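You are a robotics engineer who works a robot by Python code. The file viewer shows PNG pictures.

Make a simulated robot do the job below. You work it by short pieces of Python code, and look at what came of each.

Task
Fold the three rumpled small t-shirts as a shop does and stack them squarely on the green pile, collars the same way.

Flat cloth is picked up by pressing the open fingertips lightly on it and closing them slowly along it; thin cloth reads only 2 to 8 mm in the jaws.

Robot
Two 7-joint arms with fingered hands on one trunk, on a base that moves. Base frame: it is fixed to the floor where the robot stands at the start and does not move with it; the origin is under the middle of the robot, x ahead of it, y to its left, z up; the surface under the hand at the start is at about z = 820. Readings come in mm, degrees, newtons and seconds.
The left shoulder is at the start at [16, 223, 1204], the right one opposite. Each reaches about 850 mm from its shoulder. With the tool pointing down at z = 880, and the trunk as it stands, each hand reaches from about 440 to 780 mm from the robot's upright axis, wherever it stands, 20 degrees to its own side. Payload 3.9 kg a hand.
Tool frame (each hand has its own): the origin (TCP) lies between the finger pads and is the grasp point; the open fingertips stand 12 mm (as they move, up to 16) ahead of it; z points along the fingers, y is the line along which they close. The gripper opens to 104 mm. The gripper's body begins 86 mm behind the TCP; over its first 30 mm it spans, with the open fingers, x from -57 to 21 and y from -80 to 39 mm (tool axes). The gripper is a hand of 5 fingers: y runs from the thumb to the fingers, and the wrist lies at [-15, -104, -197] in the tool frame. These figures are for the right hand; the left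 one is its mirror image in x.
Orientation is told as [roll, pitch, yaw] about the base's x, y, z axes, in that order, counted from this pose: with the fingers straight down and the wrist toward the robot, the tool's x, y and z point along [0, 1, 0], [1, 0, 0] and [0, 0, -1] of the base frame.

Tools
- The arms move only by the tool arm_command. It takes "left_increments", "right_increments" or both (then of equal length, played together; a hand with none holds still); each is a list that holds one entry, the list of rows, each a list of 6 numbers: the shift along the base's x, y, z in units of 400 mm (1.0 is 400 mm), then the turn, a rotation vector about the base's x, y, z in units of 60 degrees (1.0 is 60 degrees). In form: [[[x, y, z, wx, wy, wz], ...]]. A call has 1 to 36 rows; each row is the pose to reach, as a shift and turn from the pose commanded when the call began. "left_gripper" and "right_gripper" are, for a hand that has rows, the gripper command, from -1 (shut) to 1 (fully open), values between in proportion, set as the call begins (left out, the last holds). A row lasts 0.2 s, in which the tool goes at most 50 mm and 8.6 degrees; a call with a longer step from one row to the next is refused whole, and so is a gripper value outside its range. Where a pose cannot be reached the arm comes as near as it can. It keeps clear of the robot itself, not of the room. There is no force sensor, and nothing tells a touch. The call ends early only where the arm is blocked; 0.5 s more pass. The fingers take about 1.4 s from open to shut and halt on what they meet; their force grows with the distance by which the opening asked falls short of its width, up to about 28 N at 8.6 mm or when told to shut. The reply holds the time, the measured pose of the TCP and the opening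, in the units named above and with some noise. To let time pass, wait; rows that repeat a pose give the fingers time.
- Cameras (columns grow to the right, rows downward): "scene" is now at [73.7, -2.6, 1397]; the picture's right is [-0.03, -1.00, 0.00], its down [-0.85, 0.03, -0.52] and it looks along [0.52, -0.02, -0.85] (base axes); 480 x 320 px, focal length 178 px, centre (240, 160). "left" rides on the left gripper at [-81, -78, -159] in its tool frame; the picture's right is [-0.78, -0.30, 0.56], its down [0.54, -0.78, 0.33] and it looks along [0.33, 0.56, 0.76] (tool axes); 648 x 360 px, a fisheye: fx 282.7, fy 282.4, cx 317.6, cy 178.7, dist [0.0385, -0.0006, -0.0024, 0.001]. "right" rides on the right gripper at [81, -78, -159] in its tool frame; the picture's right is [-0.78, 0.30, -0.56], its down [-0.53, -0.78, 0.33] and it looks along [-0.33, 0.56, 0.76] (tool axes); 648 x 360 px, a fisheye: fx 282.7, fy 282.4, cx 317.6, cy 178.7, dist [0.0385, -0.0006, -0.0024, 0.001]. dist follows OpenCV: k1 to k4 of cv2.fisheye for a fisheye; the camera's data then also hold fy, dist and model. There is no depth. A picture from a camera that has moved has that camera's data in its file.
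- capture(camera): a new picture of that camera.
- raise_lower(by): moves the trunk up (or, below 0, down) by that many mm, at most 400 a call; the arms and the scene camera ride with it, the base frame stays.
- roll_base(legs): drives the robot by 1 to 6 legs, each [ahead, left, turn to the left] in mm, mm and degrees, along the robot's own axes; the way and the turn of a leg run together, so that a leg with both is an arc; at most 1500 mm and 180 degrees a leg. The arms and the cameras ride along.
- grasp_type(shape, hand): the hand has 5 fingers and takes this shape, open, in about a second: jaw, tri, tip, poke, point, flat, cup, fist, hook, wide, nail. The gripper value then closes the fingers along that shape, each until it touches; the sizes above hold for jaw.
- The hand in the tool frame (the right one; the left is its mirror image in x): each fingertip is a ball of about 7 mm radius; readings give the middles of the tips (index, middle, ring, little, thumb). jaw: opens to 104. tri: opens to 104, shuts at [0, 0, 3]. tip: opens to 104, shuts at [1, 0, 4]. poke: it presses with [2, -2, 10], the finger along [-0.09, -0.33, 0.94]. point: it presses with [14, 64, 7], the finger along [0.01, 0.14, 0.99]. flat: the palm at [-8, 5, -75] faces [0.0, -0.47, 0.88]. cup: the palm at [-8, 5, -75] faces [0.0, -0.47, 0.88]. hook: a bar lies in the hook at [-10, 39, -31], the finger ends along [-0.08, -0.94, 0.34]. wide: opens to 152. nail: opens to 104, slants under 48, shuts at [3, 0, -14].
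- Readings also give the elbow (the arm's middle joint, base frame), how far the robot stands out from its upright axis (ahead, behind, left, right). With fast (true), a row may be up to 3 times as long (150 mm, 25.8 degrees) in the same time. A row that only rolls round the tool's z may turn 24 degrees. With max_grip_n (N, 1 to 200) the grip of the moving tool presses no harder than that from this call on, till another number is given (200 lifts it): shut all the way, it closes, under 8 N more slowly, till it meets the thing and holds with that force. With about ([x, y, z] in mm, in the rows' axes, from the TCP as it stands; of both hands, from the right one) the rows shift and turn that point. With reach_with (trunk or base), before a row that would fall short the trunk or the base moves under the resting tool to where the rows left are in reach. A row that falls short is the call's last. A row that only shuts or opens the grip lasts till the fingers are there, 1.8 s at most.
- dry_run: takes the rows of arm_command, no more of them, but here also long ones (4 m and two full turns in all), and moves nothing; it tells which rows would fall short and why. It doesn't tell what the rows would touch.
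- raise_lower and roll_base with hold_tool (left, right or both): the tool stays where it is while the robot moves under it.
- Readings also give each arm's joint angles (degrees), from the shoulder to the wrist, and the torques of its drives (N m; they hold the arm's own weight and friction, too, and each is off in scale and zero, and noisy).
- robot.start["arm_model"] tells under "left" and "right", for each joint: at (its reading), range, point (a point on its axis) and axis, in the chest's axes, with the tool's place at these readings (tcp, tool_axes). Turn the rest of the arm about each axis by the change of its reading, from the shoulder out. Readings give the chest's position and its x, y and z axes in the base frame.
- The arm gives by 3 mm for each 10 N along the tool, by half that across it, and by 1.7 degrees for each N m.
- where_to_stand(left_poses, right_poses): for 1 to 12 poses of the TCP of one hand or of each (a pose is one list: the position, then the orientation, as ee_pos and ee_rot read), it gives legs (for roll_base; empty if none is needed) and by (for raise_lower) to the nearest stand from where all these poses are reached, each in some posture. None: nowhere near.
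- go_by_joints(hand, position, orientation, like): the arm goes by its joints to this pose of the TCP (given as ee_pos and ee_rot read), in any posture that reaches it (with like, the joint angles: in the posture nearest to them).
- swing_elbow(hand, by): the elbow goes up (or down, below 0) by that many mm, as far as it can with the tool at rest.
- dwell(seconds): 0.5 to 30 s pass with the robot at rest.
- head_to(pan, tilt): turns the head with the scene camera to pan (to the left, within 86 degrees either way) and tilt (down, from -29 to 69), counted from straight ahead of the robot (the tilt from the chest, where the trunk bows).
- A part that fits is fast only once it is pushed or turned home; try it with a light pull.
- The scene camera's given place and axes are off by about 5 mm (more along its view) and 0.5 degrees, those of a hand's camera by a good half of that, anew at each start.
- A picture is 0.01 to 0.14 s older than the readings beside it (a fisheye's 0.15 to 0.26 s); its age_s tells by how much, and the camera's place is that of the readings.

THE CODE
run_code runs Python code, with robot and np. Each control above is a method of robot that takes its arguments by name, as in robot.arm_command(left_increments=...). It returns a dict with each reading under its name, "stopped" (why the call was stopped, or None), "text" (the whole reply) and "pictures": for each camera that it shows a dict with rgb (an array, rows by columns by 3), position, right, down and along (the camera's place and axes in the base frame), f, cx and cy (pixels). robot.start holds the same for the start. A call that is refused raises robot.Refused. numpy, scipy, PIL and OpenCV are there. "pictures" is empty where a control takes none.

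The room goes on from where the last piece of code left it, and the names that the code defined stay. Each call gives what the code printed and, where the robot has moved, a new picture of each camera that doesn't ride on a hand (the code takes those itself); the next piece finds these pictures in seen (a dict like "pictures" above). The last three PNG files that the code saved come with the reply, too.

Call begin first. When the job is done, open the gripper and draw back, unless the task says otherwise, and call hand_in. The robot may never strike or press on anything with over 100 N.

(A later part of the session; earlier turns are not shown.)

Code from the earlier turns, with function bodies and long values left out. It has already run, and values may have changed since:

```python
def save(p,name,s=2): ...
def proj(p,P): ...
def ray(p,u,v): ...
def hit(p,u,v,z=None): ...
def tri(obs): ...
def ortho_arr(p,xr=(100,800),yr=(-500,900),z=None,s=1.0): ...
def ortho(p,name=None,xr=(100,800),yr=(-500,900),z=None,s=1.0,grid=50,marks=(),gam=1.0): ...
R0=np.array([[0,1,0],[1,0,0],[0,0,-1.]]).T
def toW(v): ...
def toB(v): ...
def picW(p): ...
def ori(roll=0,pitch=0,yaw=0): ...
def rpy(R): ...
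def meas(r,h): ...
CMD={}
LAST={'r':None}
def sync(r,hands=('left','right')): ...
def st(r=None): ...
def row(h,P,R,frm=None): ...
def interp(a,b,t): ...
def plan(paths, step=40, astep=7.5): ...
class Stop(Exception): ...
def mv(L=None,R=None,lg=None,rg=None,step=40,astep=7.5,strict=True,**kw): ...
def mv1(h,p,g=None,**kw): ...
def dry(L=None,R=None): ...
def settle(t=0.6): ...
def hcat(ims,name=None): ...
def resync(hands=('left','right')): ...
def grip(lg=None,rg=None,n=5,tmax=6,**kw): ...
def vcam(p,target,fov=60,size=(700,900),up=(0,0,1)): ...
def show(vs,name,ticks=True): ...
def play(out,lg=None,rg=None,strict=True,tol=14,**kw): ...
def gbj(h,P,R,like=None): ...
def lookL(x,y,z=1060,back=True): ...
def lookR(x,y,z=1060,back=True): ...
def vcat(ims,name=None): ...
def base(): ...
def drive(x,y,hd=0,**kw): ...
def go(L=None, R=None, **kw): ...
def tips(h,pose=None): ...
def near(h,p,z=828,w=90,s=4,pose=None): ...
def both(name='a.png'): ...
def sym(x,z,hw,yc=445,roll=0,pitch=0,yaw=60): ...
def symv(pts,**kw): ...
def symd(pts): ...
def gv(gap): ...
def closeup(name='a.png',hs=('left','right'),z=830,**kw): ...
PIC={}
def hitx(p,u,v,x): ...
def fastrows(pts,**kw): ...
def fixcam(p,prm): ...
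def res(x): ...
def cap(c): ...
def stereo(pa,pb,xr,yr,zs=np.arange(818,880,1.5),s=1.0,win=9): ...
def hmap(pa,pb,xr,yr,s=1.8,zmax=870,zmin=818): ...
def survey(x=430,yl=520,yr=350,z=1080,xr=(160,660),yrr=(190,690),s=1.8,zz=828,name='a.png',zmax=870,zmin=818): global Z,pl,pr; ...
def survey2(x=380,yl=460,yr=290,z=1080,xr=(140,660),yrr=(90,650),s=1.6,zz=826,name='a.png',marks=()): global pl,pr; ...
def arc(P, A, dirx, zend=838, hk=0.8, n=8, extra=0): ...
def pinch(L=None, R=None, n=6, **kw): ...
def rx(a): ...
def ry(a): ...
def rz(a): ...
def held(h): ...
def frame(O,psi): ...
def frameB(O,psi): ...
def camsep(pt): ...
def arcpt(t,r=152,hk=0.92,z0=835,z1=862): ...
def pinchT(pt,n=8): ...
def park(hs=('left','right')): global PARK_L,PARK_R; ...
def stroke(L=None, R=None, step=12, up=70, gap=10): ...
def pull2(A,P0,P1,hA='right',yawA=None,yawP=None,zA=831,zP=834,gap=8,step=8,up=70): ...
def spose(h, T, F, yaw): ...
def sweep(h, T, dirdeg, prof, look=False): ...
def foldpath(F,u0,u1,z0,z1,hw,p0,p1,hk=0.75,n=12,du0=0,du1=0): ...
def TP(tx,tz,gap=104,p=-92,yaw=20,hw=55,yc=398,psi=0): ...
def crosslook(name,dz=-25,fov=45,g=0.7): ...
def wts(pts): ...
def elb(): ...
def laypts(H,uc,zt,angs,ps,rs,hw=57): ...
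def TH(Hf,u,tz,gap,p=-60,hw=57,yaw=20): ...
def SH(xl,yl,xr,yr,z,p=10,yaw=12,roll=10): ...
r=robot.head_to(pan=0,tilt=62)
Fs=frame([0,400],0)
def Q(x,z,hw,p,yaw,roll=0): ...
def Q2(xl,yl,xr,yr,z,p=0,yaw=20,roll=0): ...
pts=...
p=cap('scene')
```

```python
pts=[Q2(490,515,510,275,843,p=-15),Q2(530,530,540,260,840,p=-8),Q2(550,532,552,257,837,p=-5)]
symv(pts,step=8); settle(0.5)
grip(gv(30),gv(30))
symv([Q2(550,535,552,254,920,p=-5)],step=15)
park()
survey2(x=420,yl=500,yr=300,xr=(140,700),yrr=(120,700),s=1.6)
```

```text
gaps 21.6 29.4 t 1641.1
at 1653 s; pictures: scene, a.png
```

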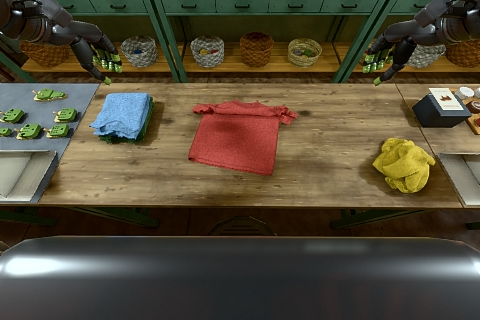

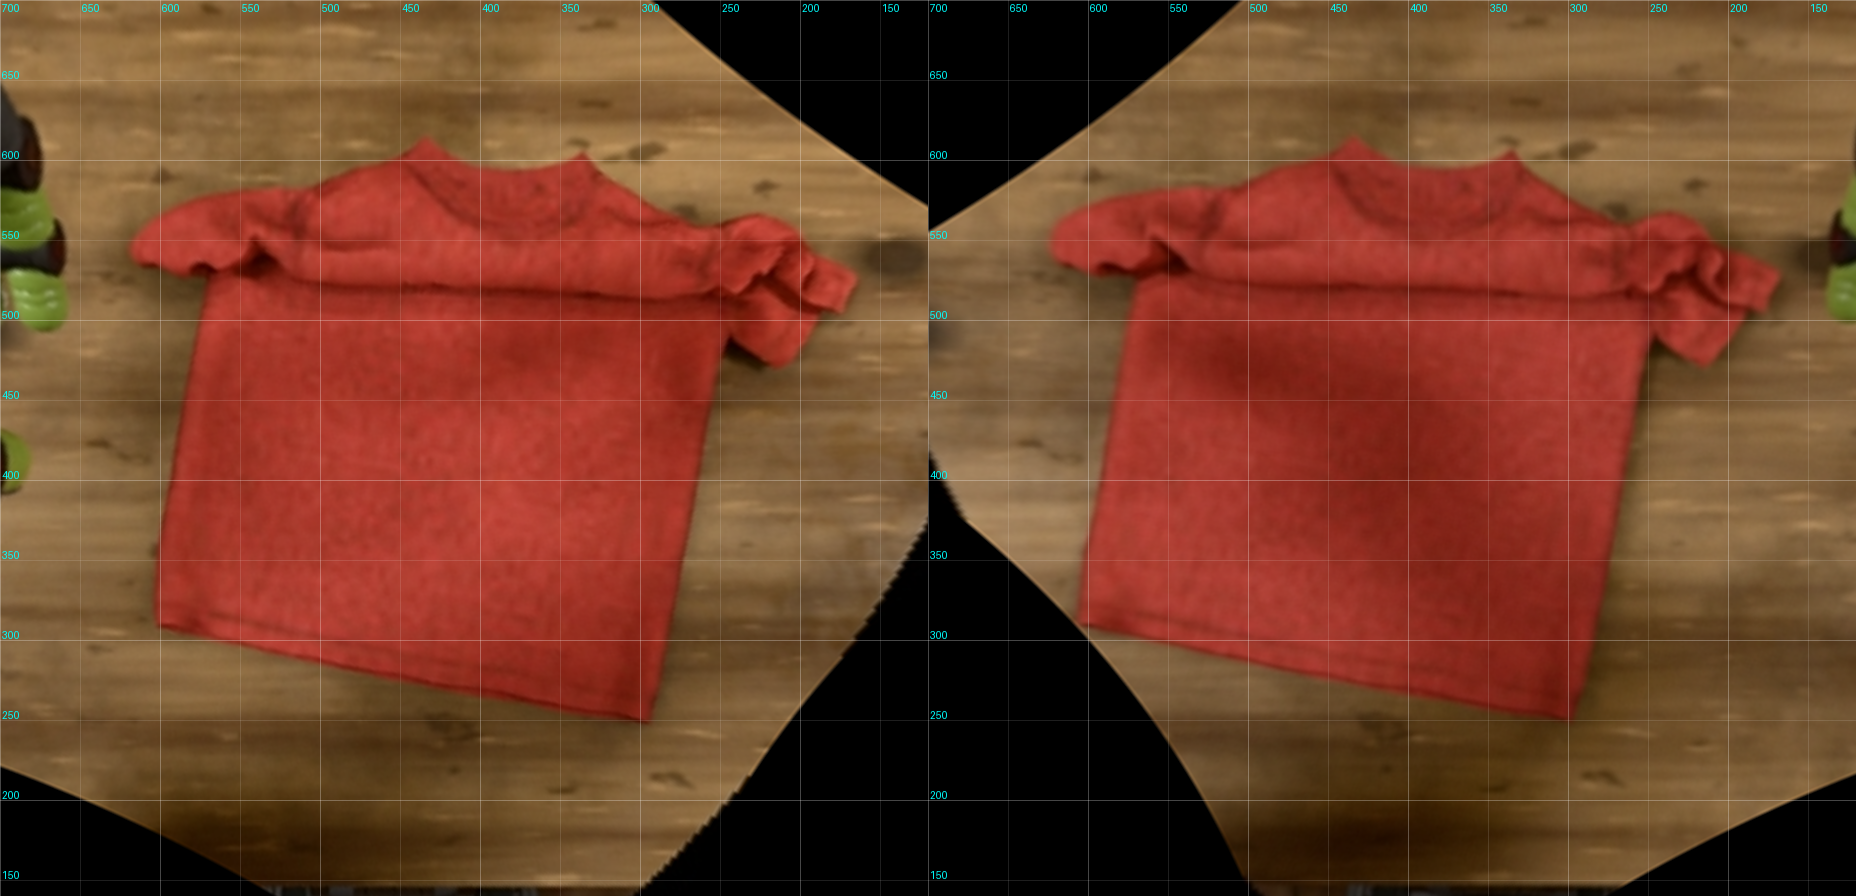

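```python
mv(R=([380,330,980],ori(0,0,60)))
pull2([586,448],[322,574],[[270,560],[214,535]],hA='left',yawA=-55,yawP=85,zA=831,zP=832,up=50)
mv(R=([380,300,980],ori(0,0,60)))
park()
p=cap('scene'); ortho(p,'a.png',xr=(100,700),yr=(120,700),z=828,s=1.5)
```

```text
camsep 243
at 1675 s; pictures: scene, a.png
```

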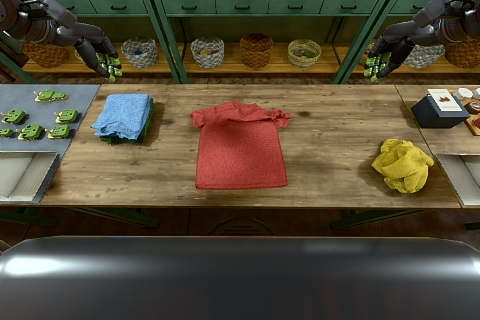

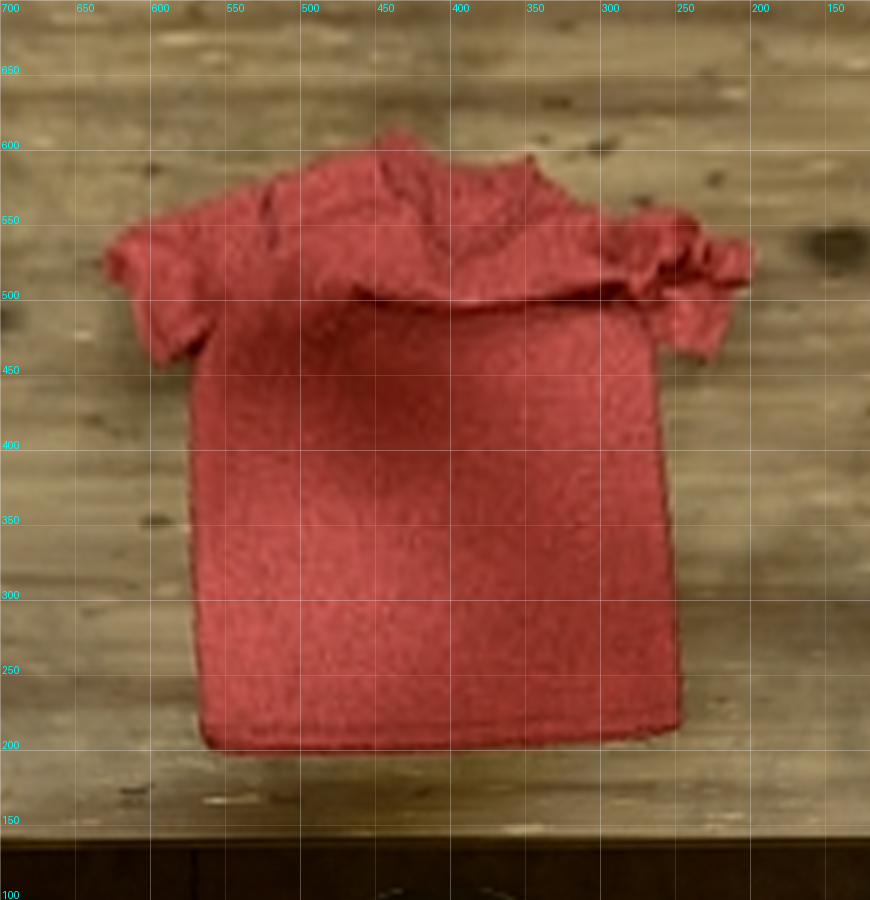

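```python
survey2(x=480,yl=520,yr=300,z=1040,xr=(380,660),yrr=(150,680),s=1.8)
```

```text
at 1684 s; pictures: scene, a.png
```

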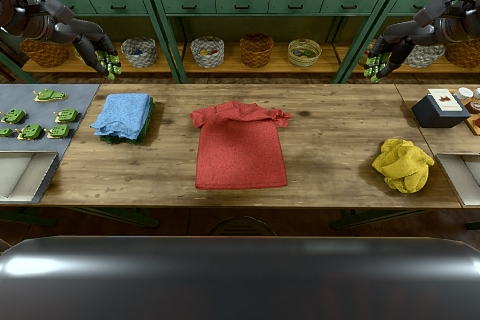

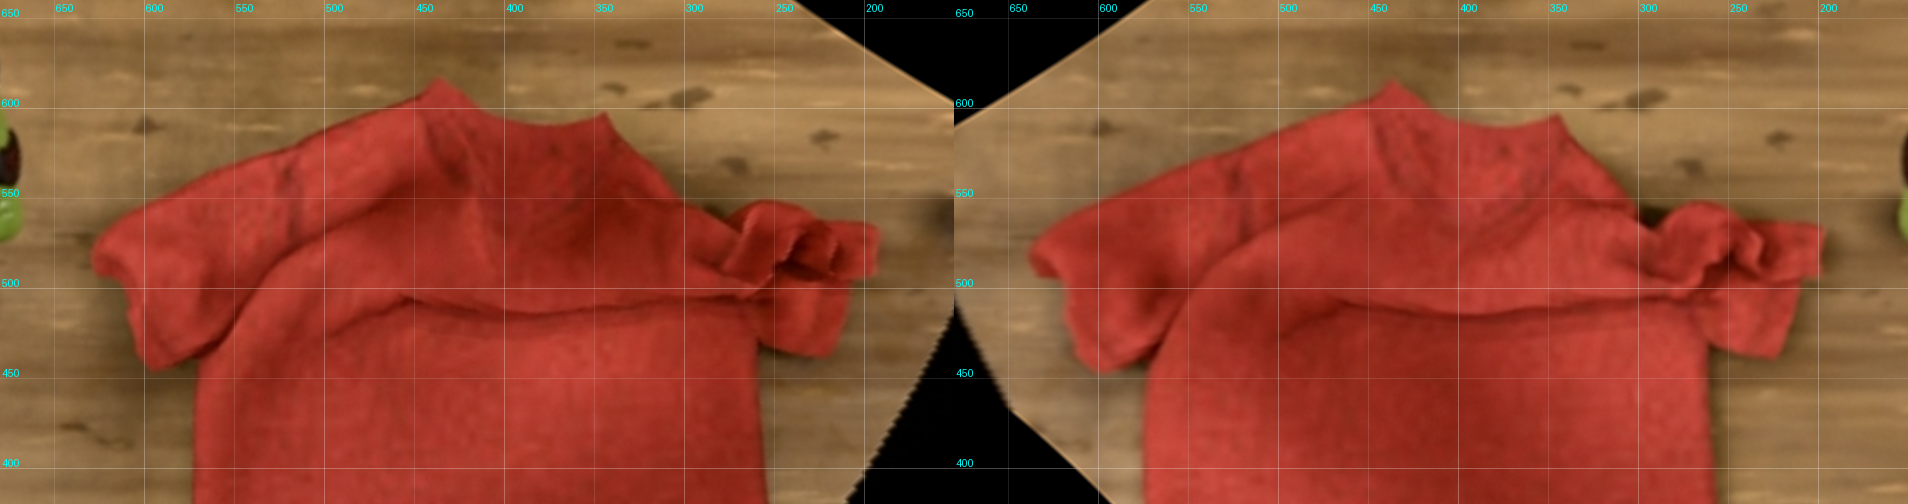

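```python
pull2([430,340],[568,345],[610,362],hA='left',yawA=-70,yawP=45,zA=831,zP=832,up=60)
park()
survey2(x=480,yl=520,yr=300,z=1040,xr=(380,680),yrr=(150,680),s=1.8)
```

```text
camsep 134
at 1707 s; pictures: scene, a.png
```

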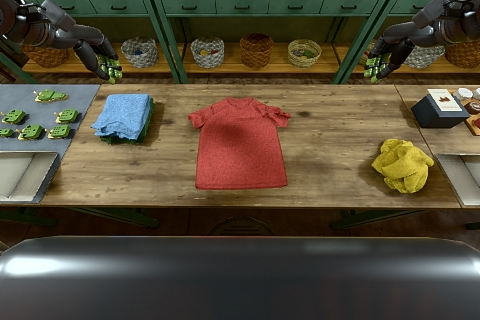

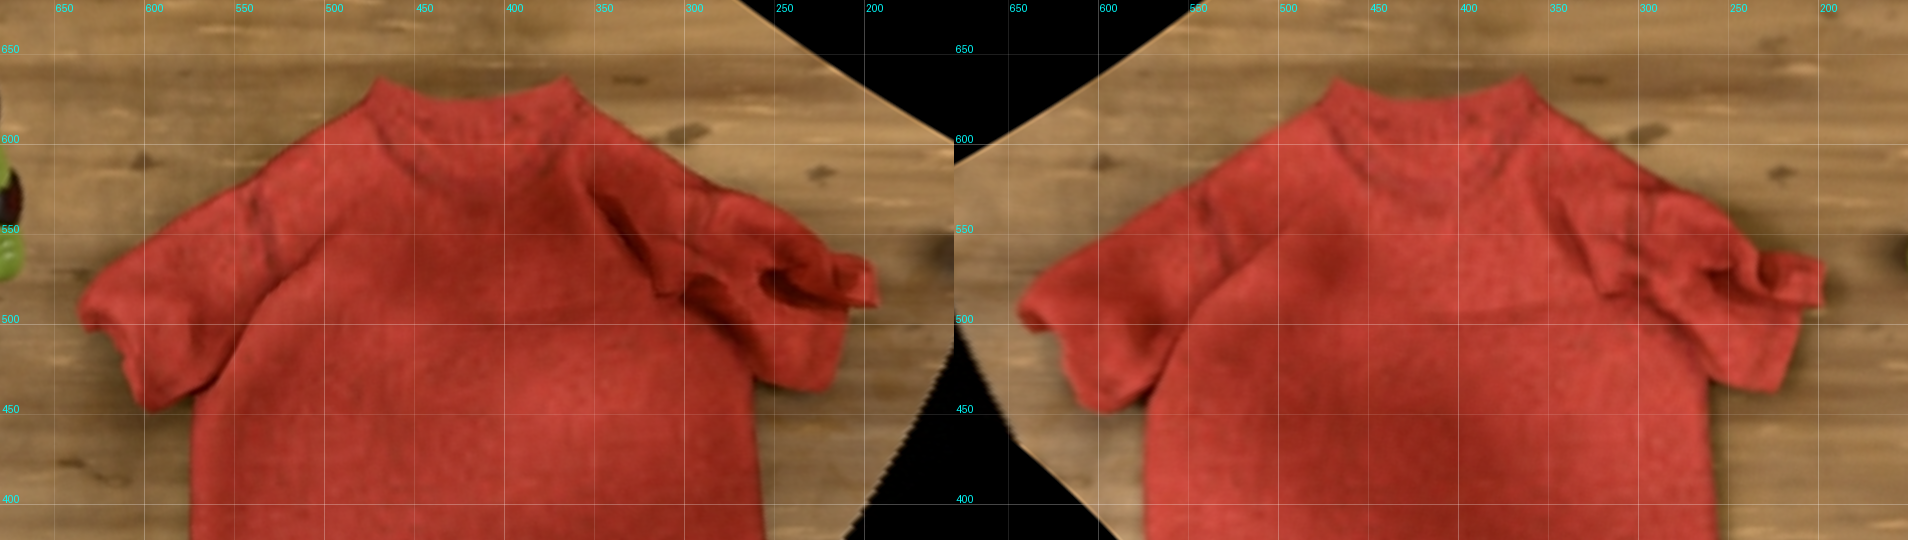

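```python
pull2([450,380],[552,272],[581,258],hA='left',yawA=-70,yawP=50,zA=831,zP=832,up=60)
mv(L=([480,560,960],ori(0,0,-60)),R=([450,300,960],ori(0,0,60)))
pull2([450,450],[535,565],[562,580],hA='right',yawA=70,yawP=-50,zA=831,zP=832,up=60)
park()
survey2(x=420,yl=520,yr=300,z=1080,xr=(160,680),yrr=(150,680),s=1.8)
```

```text
camsep 186
camsep 184
at 1741 s; pictures: scene, a.png
```

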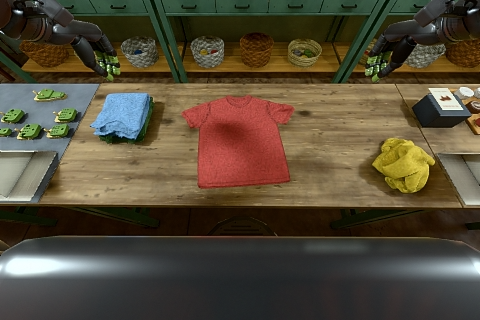

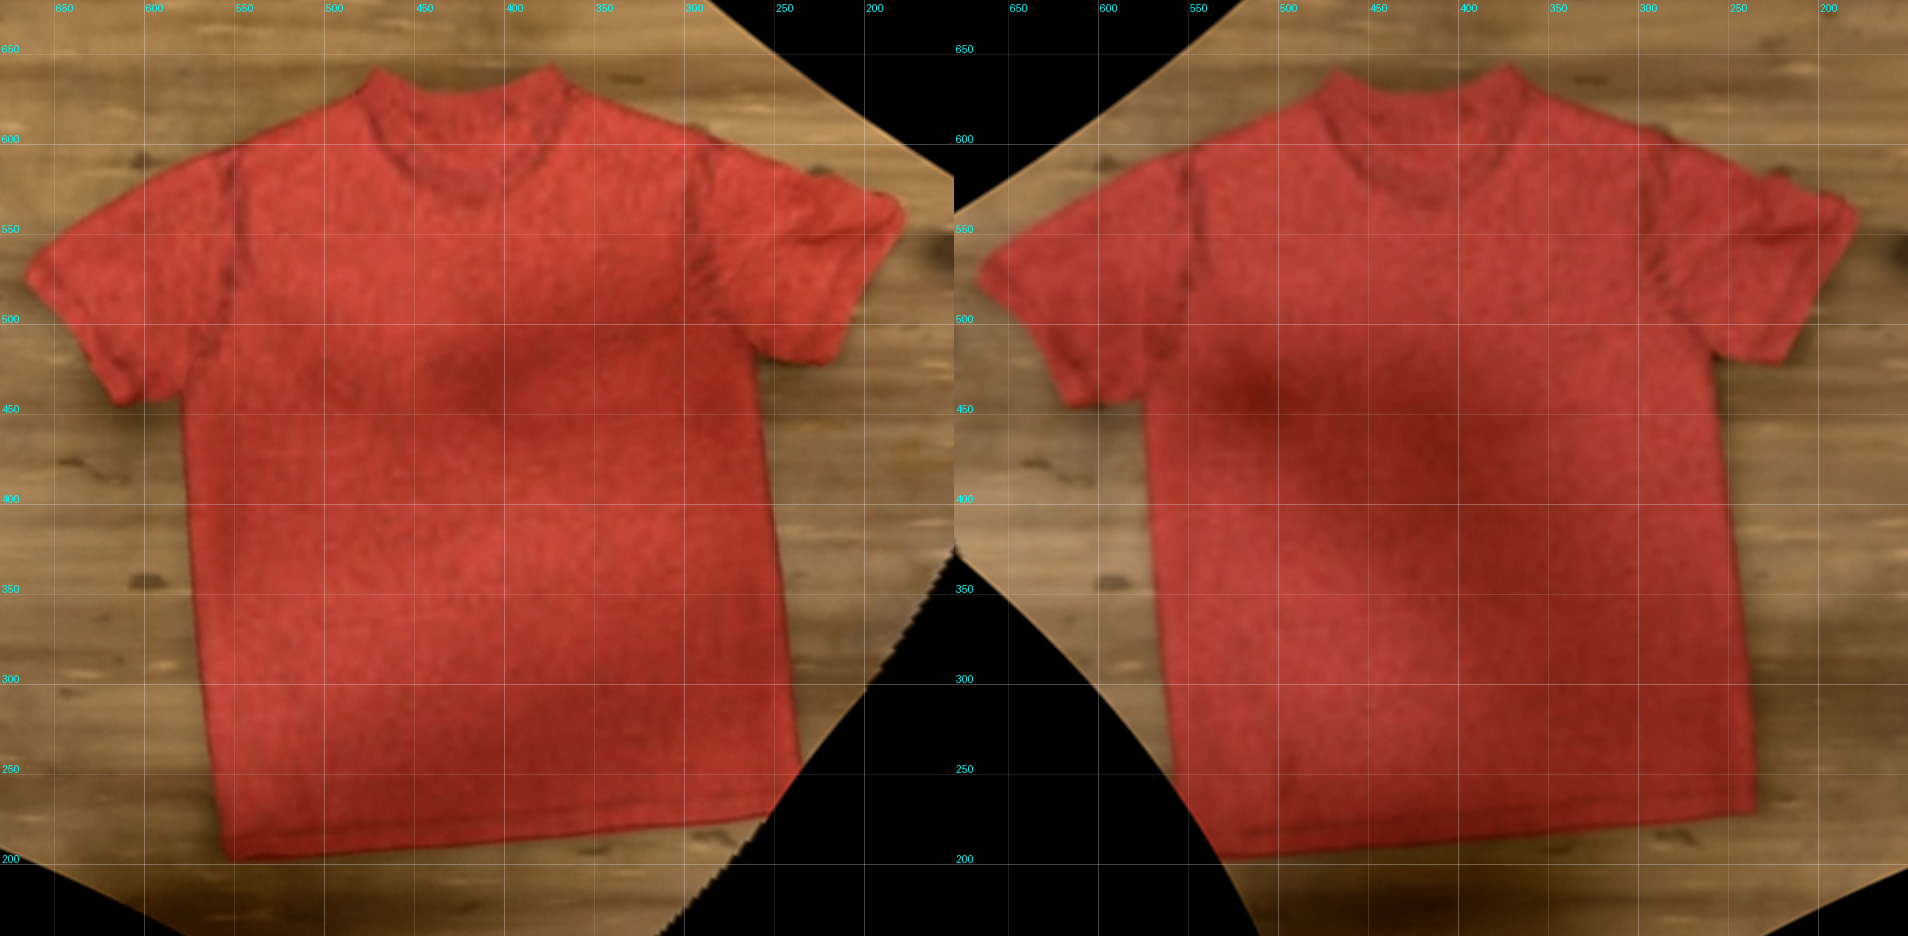

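```python
def side_pinch(side,PS,PH,yawS,yawH,gS=26,gH=24):
    hS='left' if side=='L' else 'right'; hH='right' if side=='L' else 'left'; sg=1 if side=='L' else -1
    def m(s,h,f=mv,**kw):
        d={hS:s,hH:h}; return f(L=d['left'],R=d['right'],**kw)
    b=base(); gs={hS:gv(gS),hH:gv(gH)}
    m(([PS[0],PS[1],950],ori(0,0,yawS)),([b[0]+380,b[1]-sg*55,980],ori(0,0,sg*60)),lg=gs['left'],rg=gs['right'])
    m(None,([PH[0],PH[1],900],ori(0,0,yawH)))
    m(([PS[0],PS[1],865],None),([PH[0],PH[1],865],None),f=go)
    m(([PS[0],PS[1],830.5],None),([PH[0],PH[1],830.5],None),step=12); settle(0.5)
    closeup('b.png',z=826,w=100,s=4)
    uS=8*np.array([np.cos(np.radians(yawS)),np.sin(np.radians(yawS))]); uH=-8*np.array([np.cos(np.radians(yawH)),np.sin(np.radians(yawH))])
    d={hS:[*(np.array(PS)+uS),830.5],hH:[*(np.array(PH)+uH),830.5]}
    pinch(L=d['left'],R=d['right'],n=4)
    m((CMD[hS][0]+[0,-2*sg,16],None),(CMD[hH][0]+[0,-2*sg,16],None),step=8)
    closeup('a.png',z=835,w=140,s=3); print(held('left'),held('right')); st()
def side_fold(side,yS,yH,psi,zS=850,zH=845,tS=35,tH=25):
    hS='left' if side=='L' else 'right'; hH='right' if side=='L' else 'left'; sg=1 if side=='L' else -1
    d=[np.cos(np.radians(psi)),np.sin(np.radians(psi))]
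    PS,RS=CMD[hS]; PH,RH=CMD[hH]
    aS=arc(PS,[PS[0],yS],d,zend=zS,hk=0.8); aH=arc(PH,[PH[0],yH],d,zend=zH,hk=0.95)
    pS=[];pH=[]
    for i in range(8):
        k=max(0,(i-2)/5)
        if i<2: aS[i][2]=max(aS[i][2],852); aH[i][2]=max(aH[i][2],848)
        pS.append((aS[i],rx(sg*tS*k)@RS)); pH.append((aH[i],rx(sg*tH*k)@RH))
    q={hS:pS,hH:pH}; t=dry(L=q['left'],R=q['right'])['text']; print(np.round(aS[-1]),np.round(aH[-1]),t[:160])
    if not t.startswith('every'): return
    mv(L=q['left'],R=q['right'],step=18); settle(0.8); print(held('left'),held('right'))
    closeup('a.png',z=830,w=160,s=2.6)
    p=cap('scene'); ortho(p,'b.png',xr=(140,700),yr=(120,700),z=828,s=1.4)
drive(-40,410,0)
side_pinch('L',[508,633],[222,540],-68,92)
```

```text
base [-3.900e+01  4.088e+02  2.000e-01]
gaps 0.1 4.6 t 1755.8
-3.3 5.5
left [510.1 622.5 845.6] [  0.1   0.  -68.1] gap 0.1 err [-0.9 -1.1 -0.9] q [62.0, 39.5, -72.2, 65.4, 101.1, -55.6, -56.4] elb [ 205.  824. 1104.]
right [220.4 528.  845.3] [-0.   0.2 92.2] gap 4.4 err [-1.9 -2.1 -1.2] q [60.5, 14.9, -94.2, 108.9, 55.6, -51.7, 4.7] elb [ 253.  122. 1063.]
base [-39. 409.] 0.2 chest [ -66.  409. 1224.] t 1757.5 stopped None
at 1757 s; pictures: scene, b.png, a.png
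```

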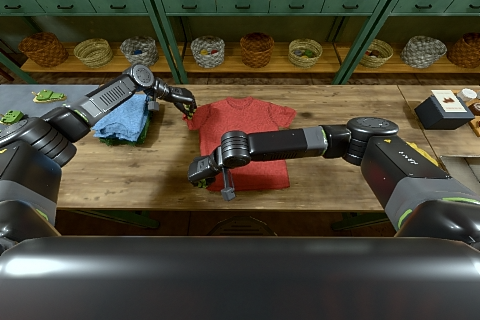

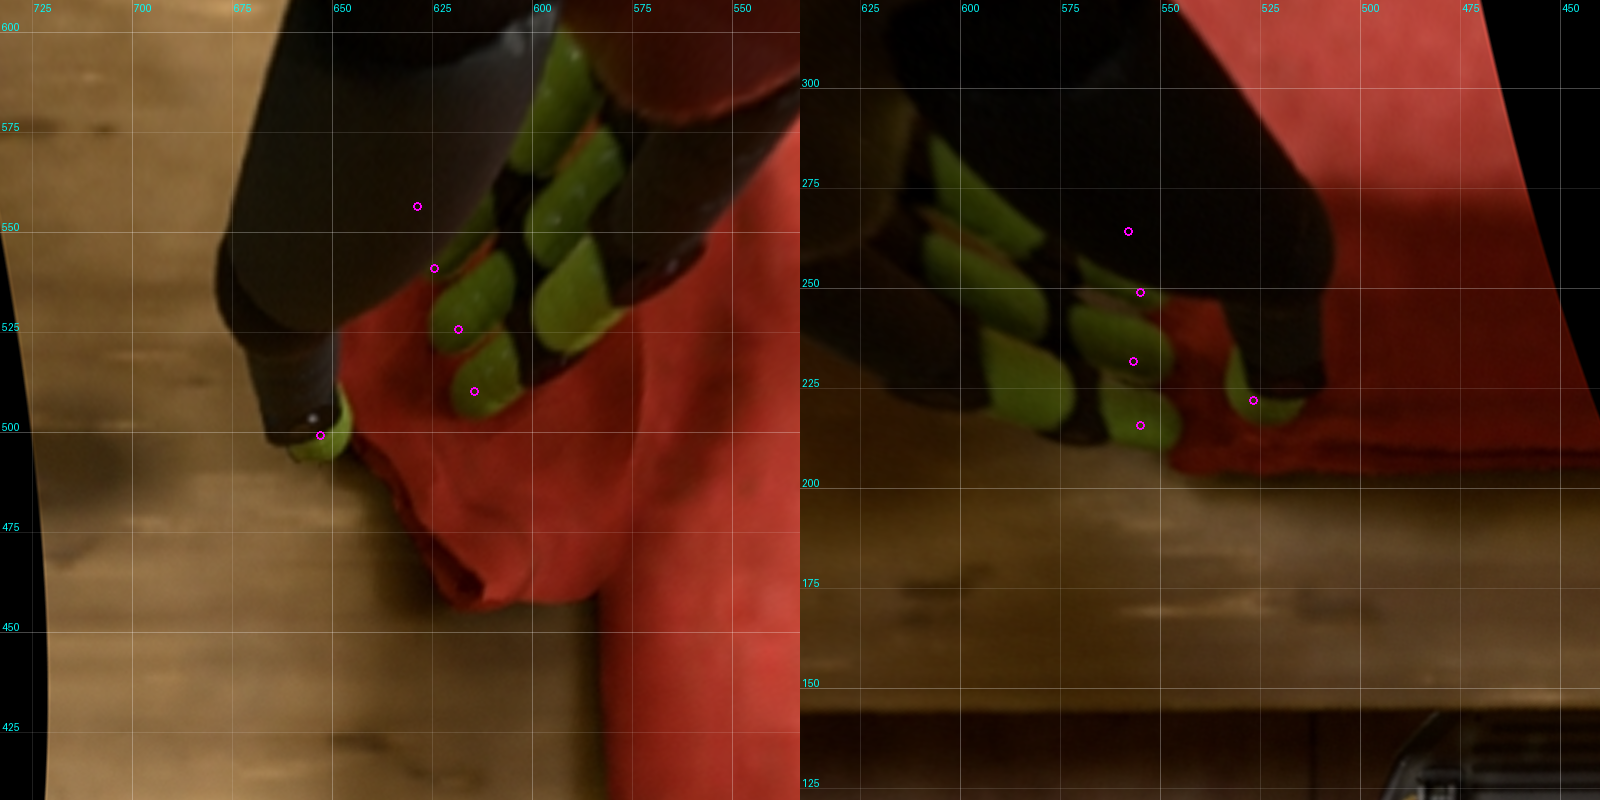

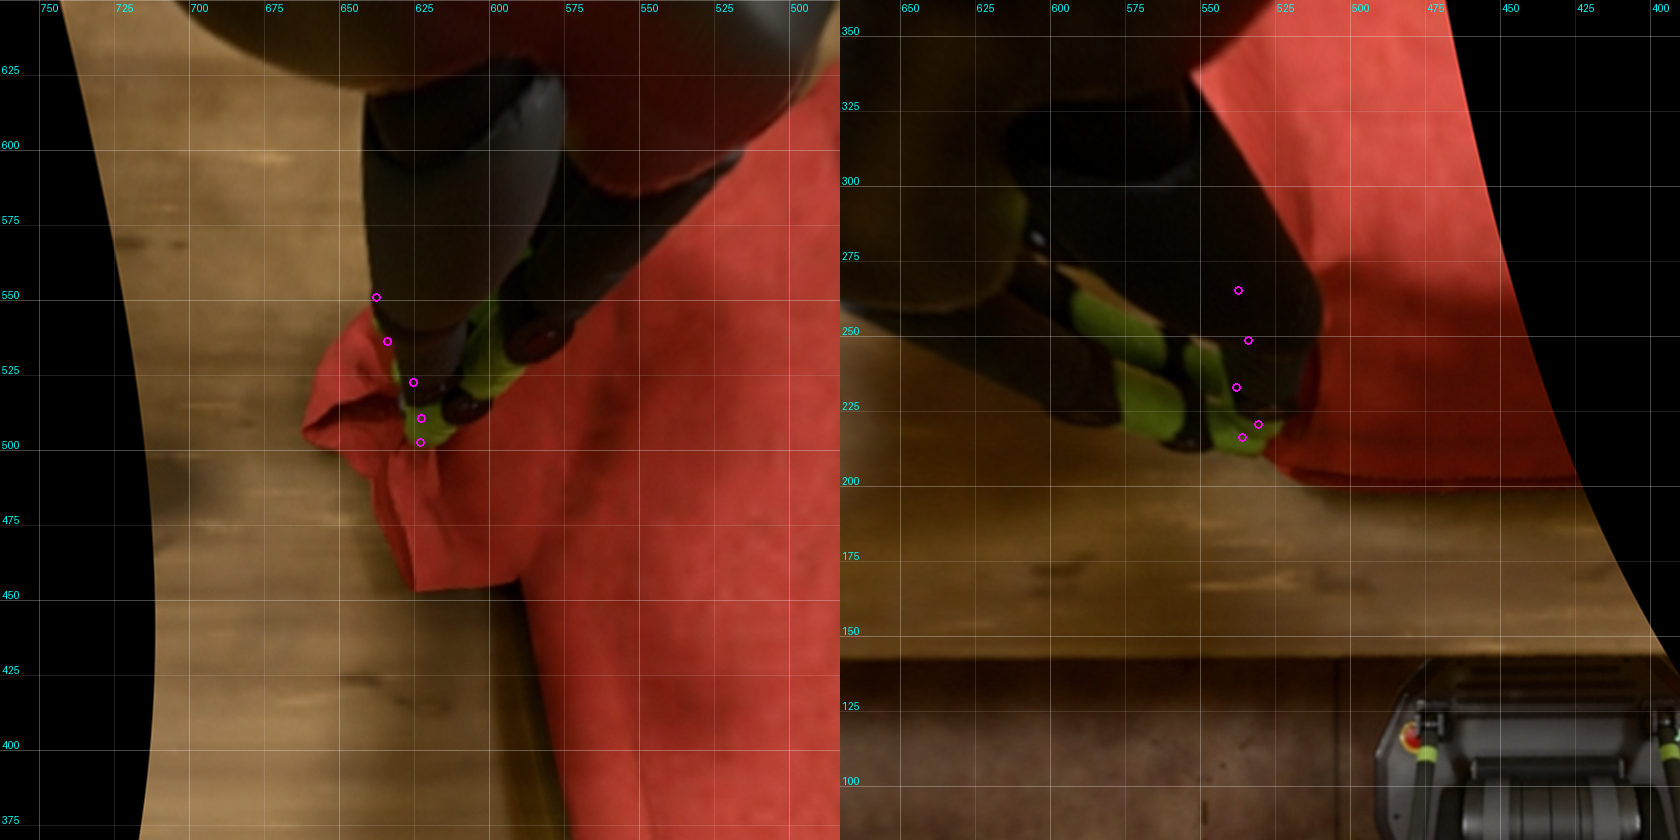

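```python
mv(L=(CMD['left'][0]+[0,-10,35],None),R=(CMD['right'][0]+[0,-5,14],None),step=8)
closeup('a.png',z=850,w=140,s=3); print(held('left'),held('right'))
print(LAST['r']['left_fingertips'],LAST['r']['right_fingertips'])
```

```text
-3.3 5.5
[[-8.0, -2.5, 2.4], [11.3, 2.7, 5.4], [27.3, -0.1, 0.1], [42.0, 2.1, -11.2], [-0.7, 0.8, 2.8]] [[5.9, 6.2, 2.8], [-10.7, 7.3, 3.0], [-26.5, 2.8, 0.6], [-43.1, 5.6, -12.1], [1.9, 0.7, -1.5]]
at 1760 s; pictures: scene, a.png
```

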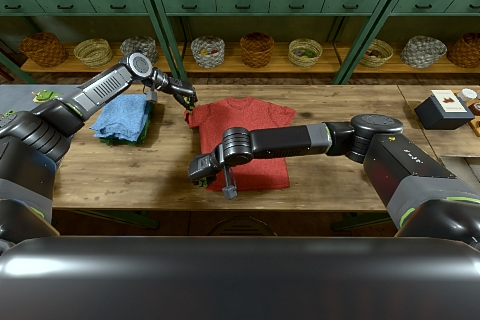

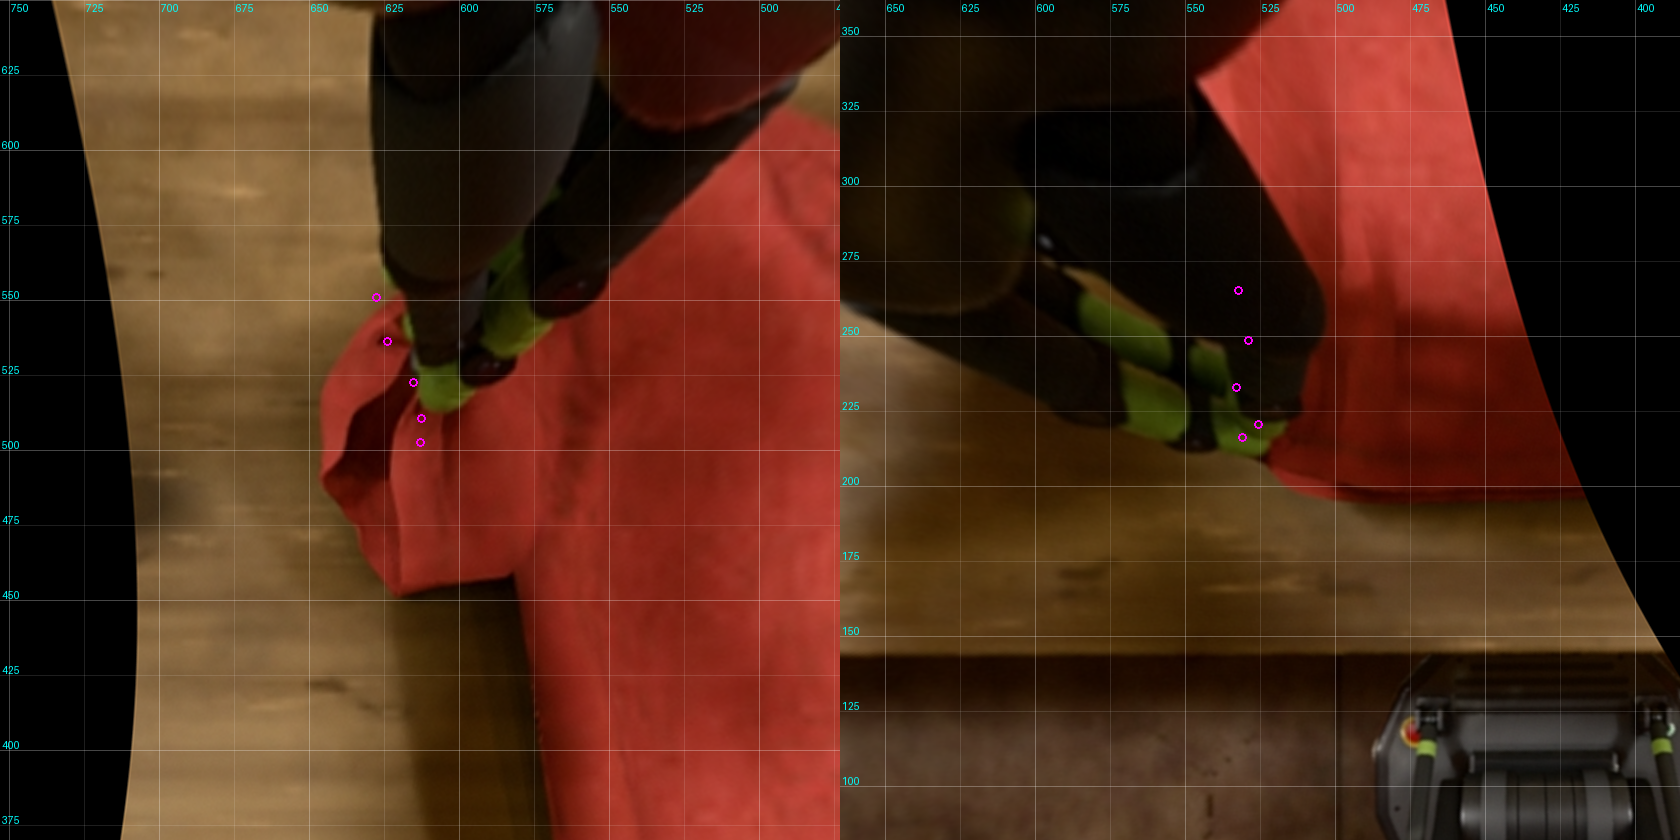

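```python
mv(L=([511,623,856],None),R=([222,531,850],None),step=10)
side_fold('L',497,488,3.6)
```

```text
[527. 372. 850.] [227. 445. 845.] every row is in reach
left fingertips at the last pose, as now bent (base frame): [[489.0, 410.0, 846.0], [507.0, 415.0, 847.0], [521.0, 420.0, 855.0], [536.0, 
-6.4 5.5
at 1771 s; pictures: scene, a.png, b.png
```

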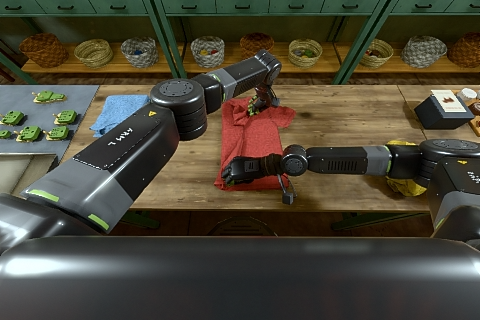

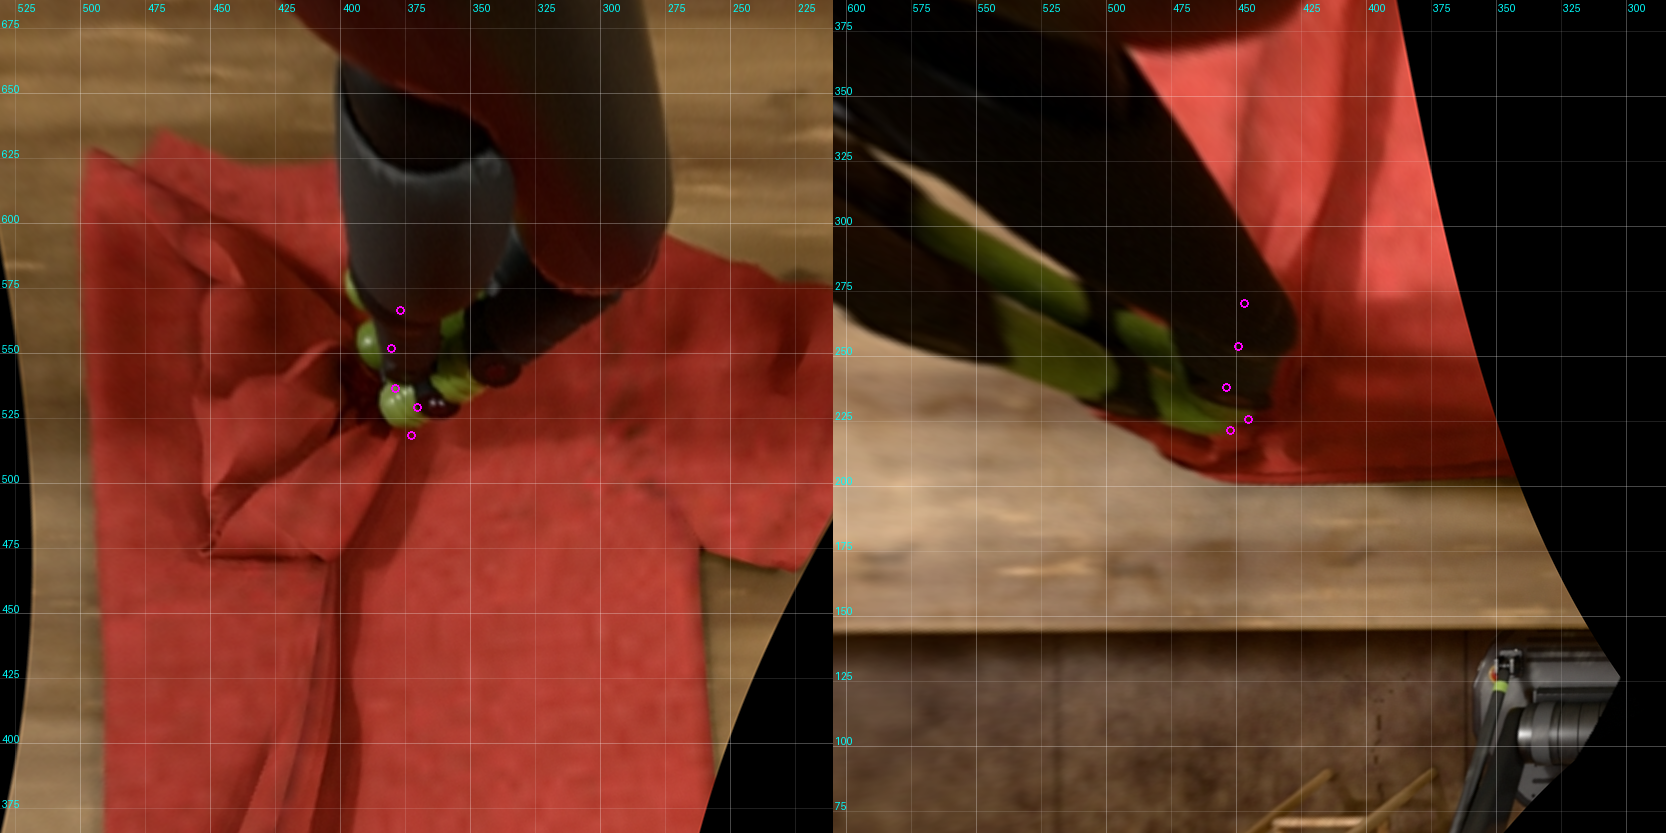

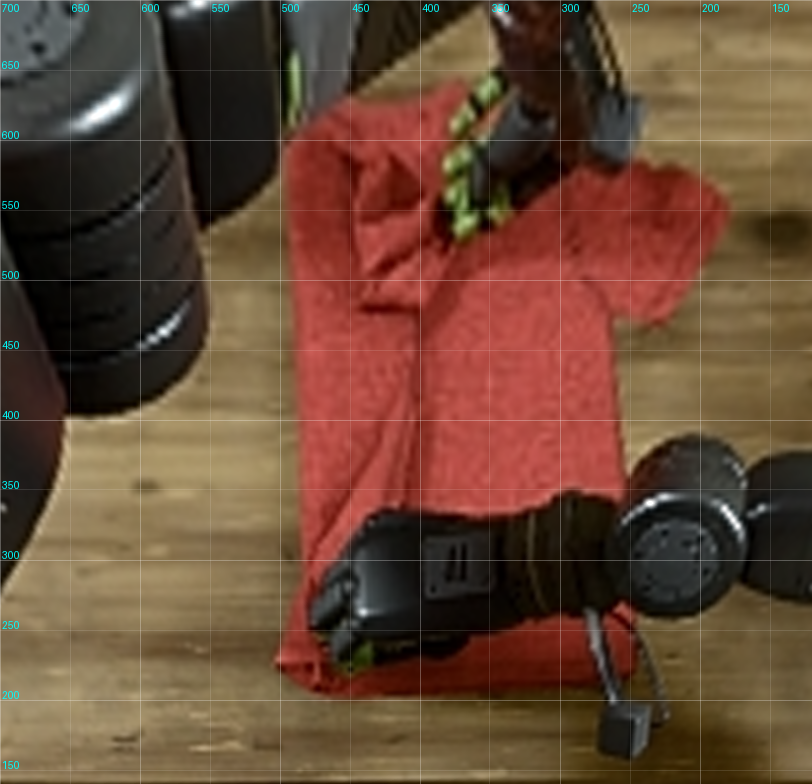

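```python
mv(L=(CMD['left'][0]+[0,-4,10],rx(10)@ori(0,0,-68)),R=(CMD['right'][0]+[0,-14,8],rx(5)@ori(0,0,92)),step=6)
grip(gv(50),gv(44)); print(held('left'),held('right'))
mv(L=[(CMD['left'][0]+[0,-8,25],None),(CMD['left'][0]+[0,-15,90],ori(0,0,-70))],R=[(CMD['right'][0]+[0,-8,25],None),(CMD['right'][0]+[30,-30,90],ori(0,0,80))],step=15)
mv(R=([350,300,980],ori(0,0,50)),L=([500,540,980],ori(0,0,-50)))
park()
survey2(x=400,yl=500,yr=330,xr=(140,700),yrr=(140,600),s=1.7,zz=828)
```

```text
gaps 49.2 43.2 t 1775.9
65.1 58.6
at 1791 s; pictures: scene, a.png
```

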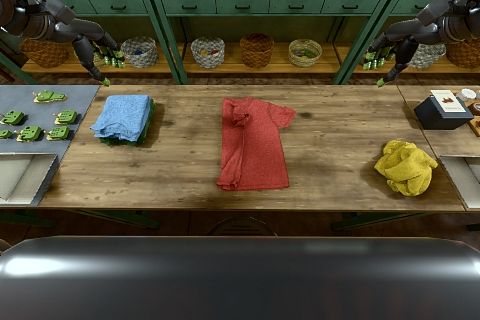

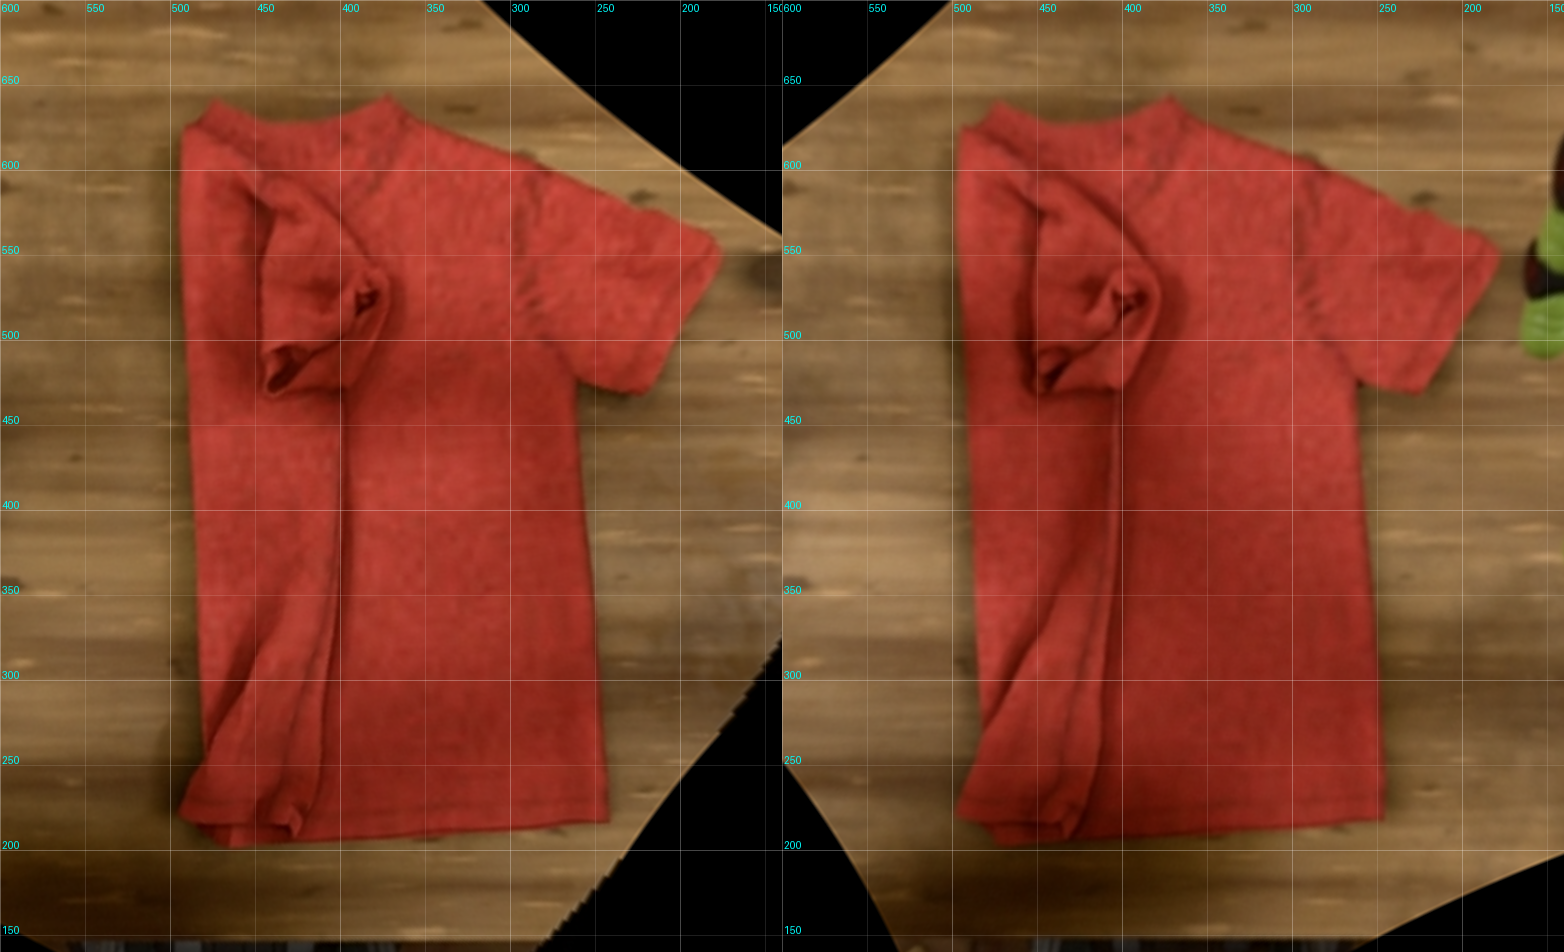

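```python
mv(L=([520,560,960],ori(0,0,-70)))
sweep('left',[515,483,828],-84,[(20,831),(45,833),(80,836),(112,835)])
mv(L=([480,560,980],ori(0,0,-60)))
park()
survey2(x=400,yl=500,yr=330,xr=(140,700),yrr=(140,600),s=1.7,zz=828)
```

```text
[[521. 374. 842.]
 [538. 374. 841.]
 [555. 375. 844.]
 [569. 382. 862.]
 [516. 485. 836.]]
at 1820 s; pictures: scene, a.png
```

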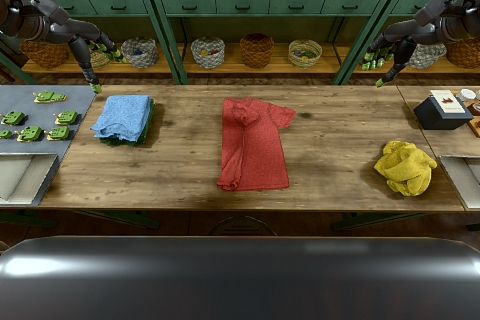

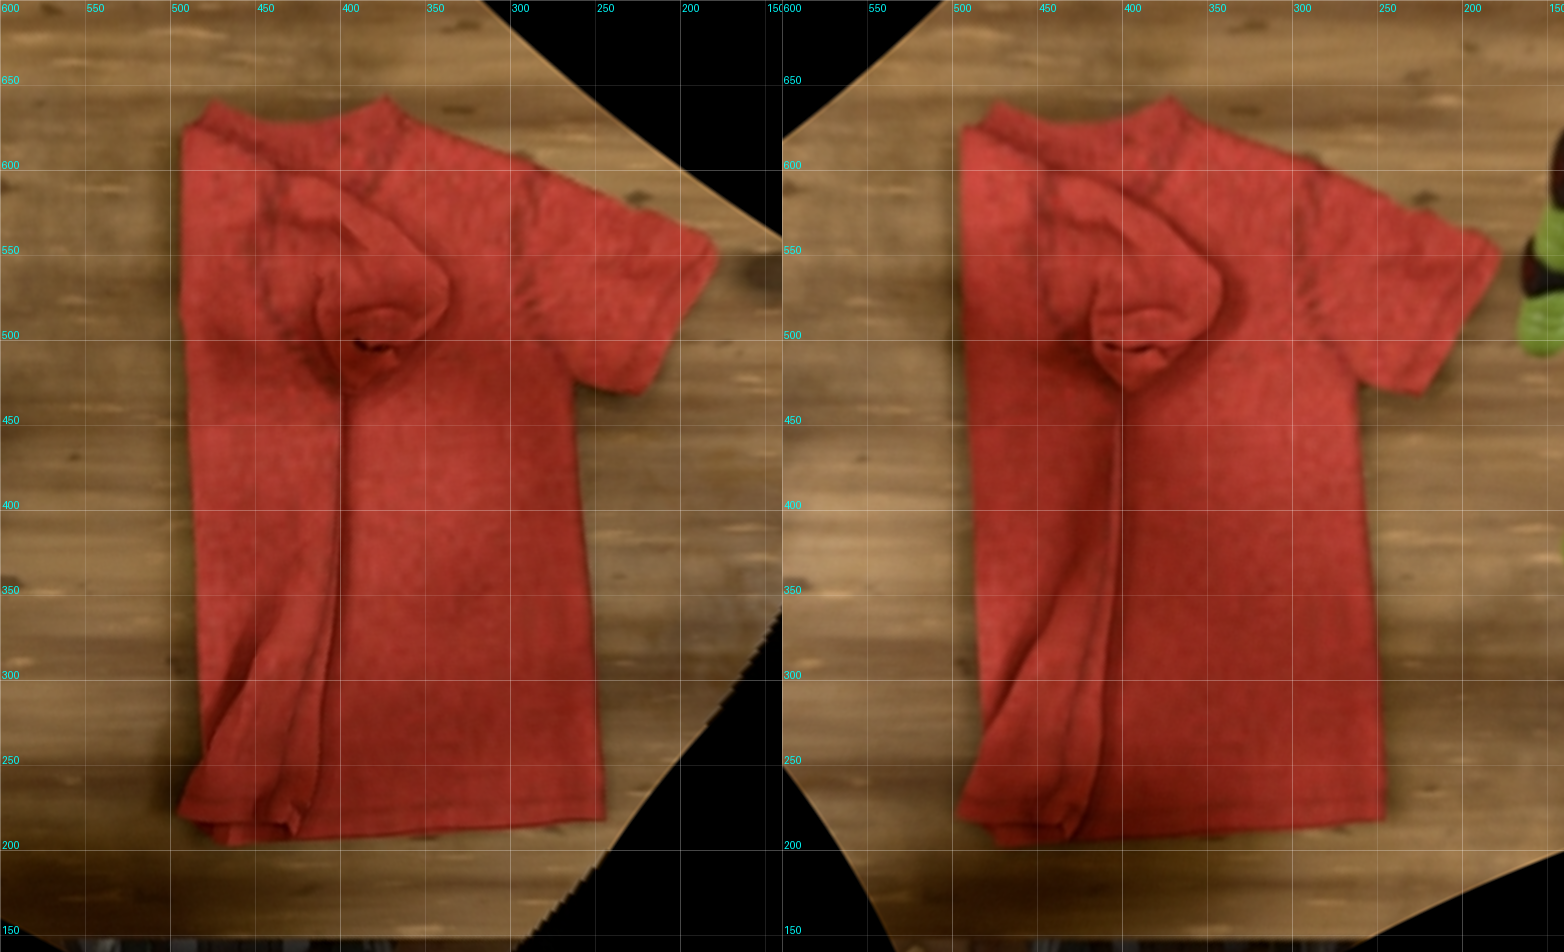

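```python
mv(R=([400,330,1000],ori(0,-10,20)))
pp=([330,380,900],rz(25)@ry(-25)@R0)
print(dry(R=pp)['text'][:200])
mv(R=pp,strict=False); settle(); a=cap('right'); print(a['position'])
mv(R=([400,330,1000],ori(0,-10,20)),strict=False)
mv(R=([500,300,930],rz(20)@ry(-25)@R0),strict=False); settle(); b=cap('right')
V=[vcam(a,[215,450,830],40,(900,700)),vcam(b,[510,400,835],40,(900,700))]
for v in V: v['rgb']=(255*(v['rgb']/255.)**0.7).astype(np.uint8)
show(V,'a.png'); park()
```

```text
every row is in reach
right fingertips at the last pose, as now bent (base frame): [[321.0, 421.0, 908.0], [329.0, 406.0, 908.0], [336.0, 392.0, 912.0], [341.0, 377.0, 923.0], [277.0, 389.0, 884.0]]
[ 165.93573582  391.48385818 1008.71906814]
at 1831 s; pictures: scene, a.png
```

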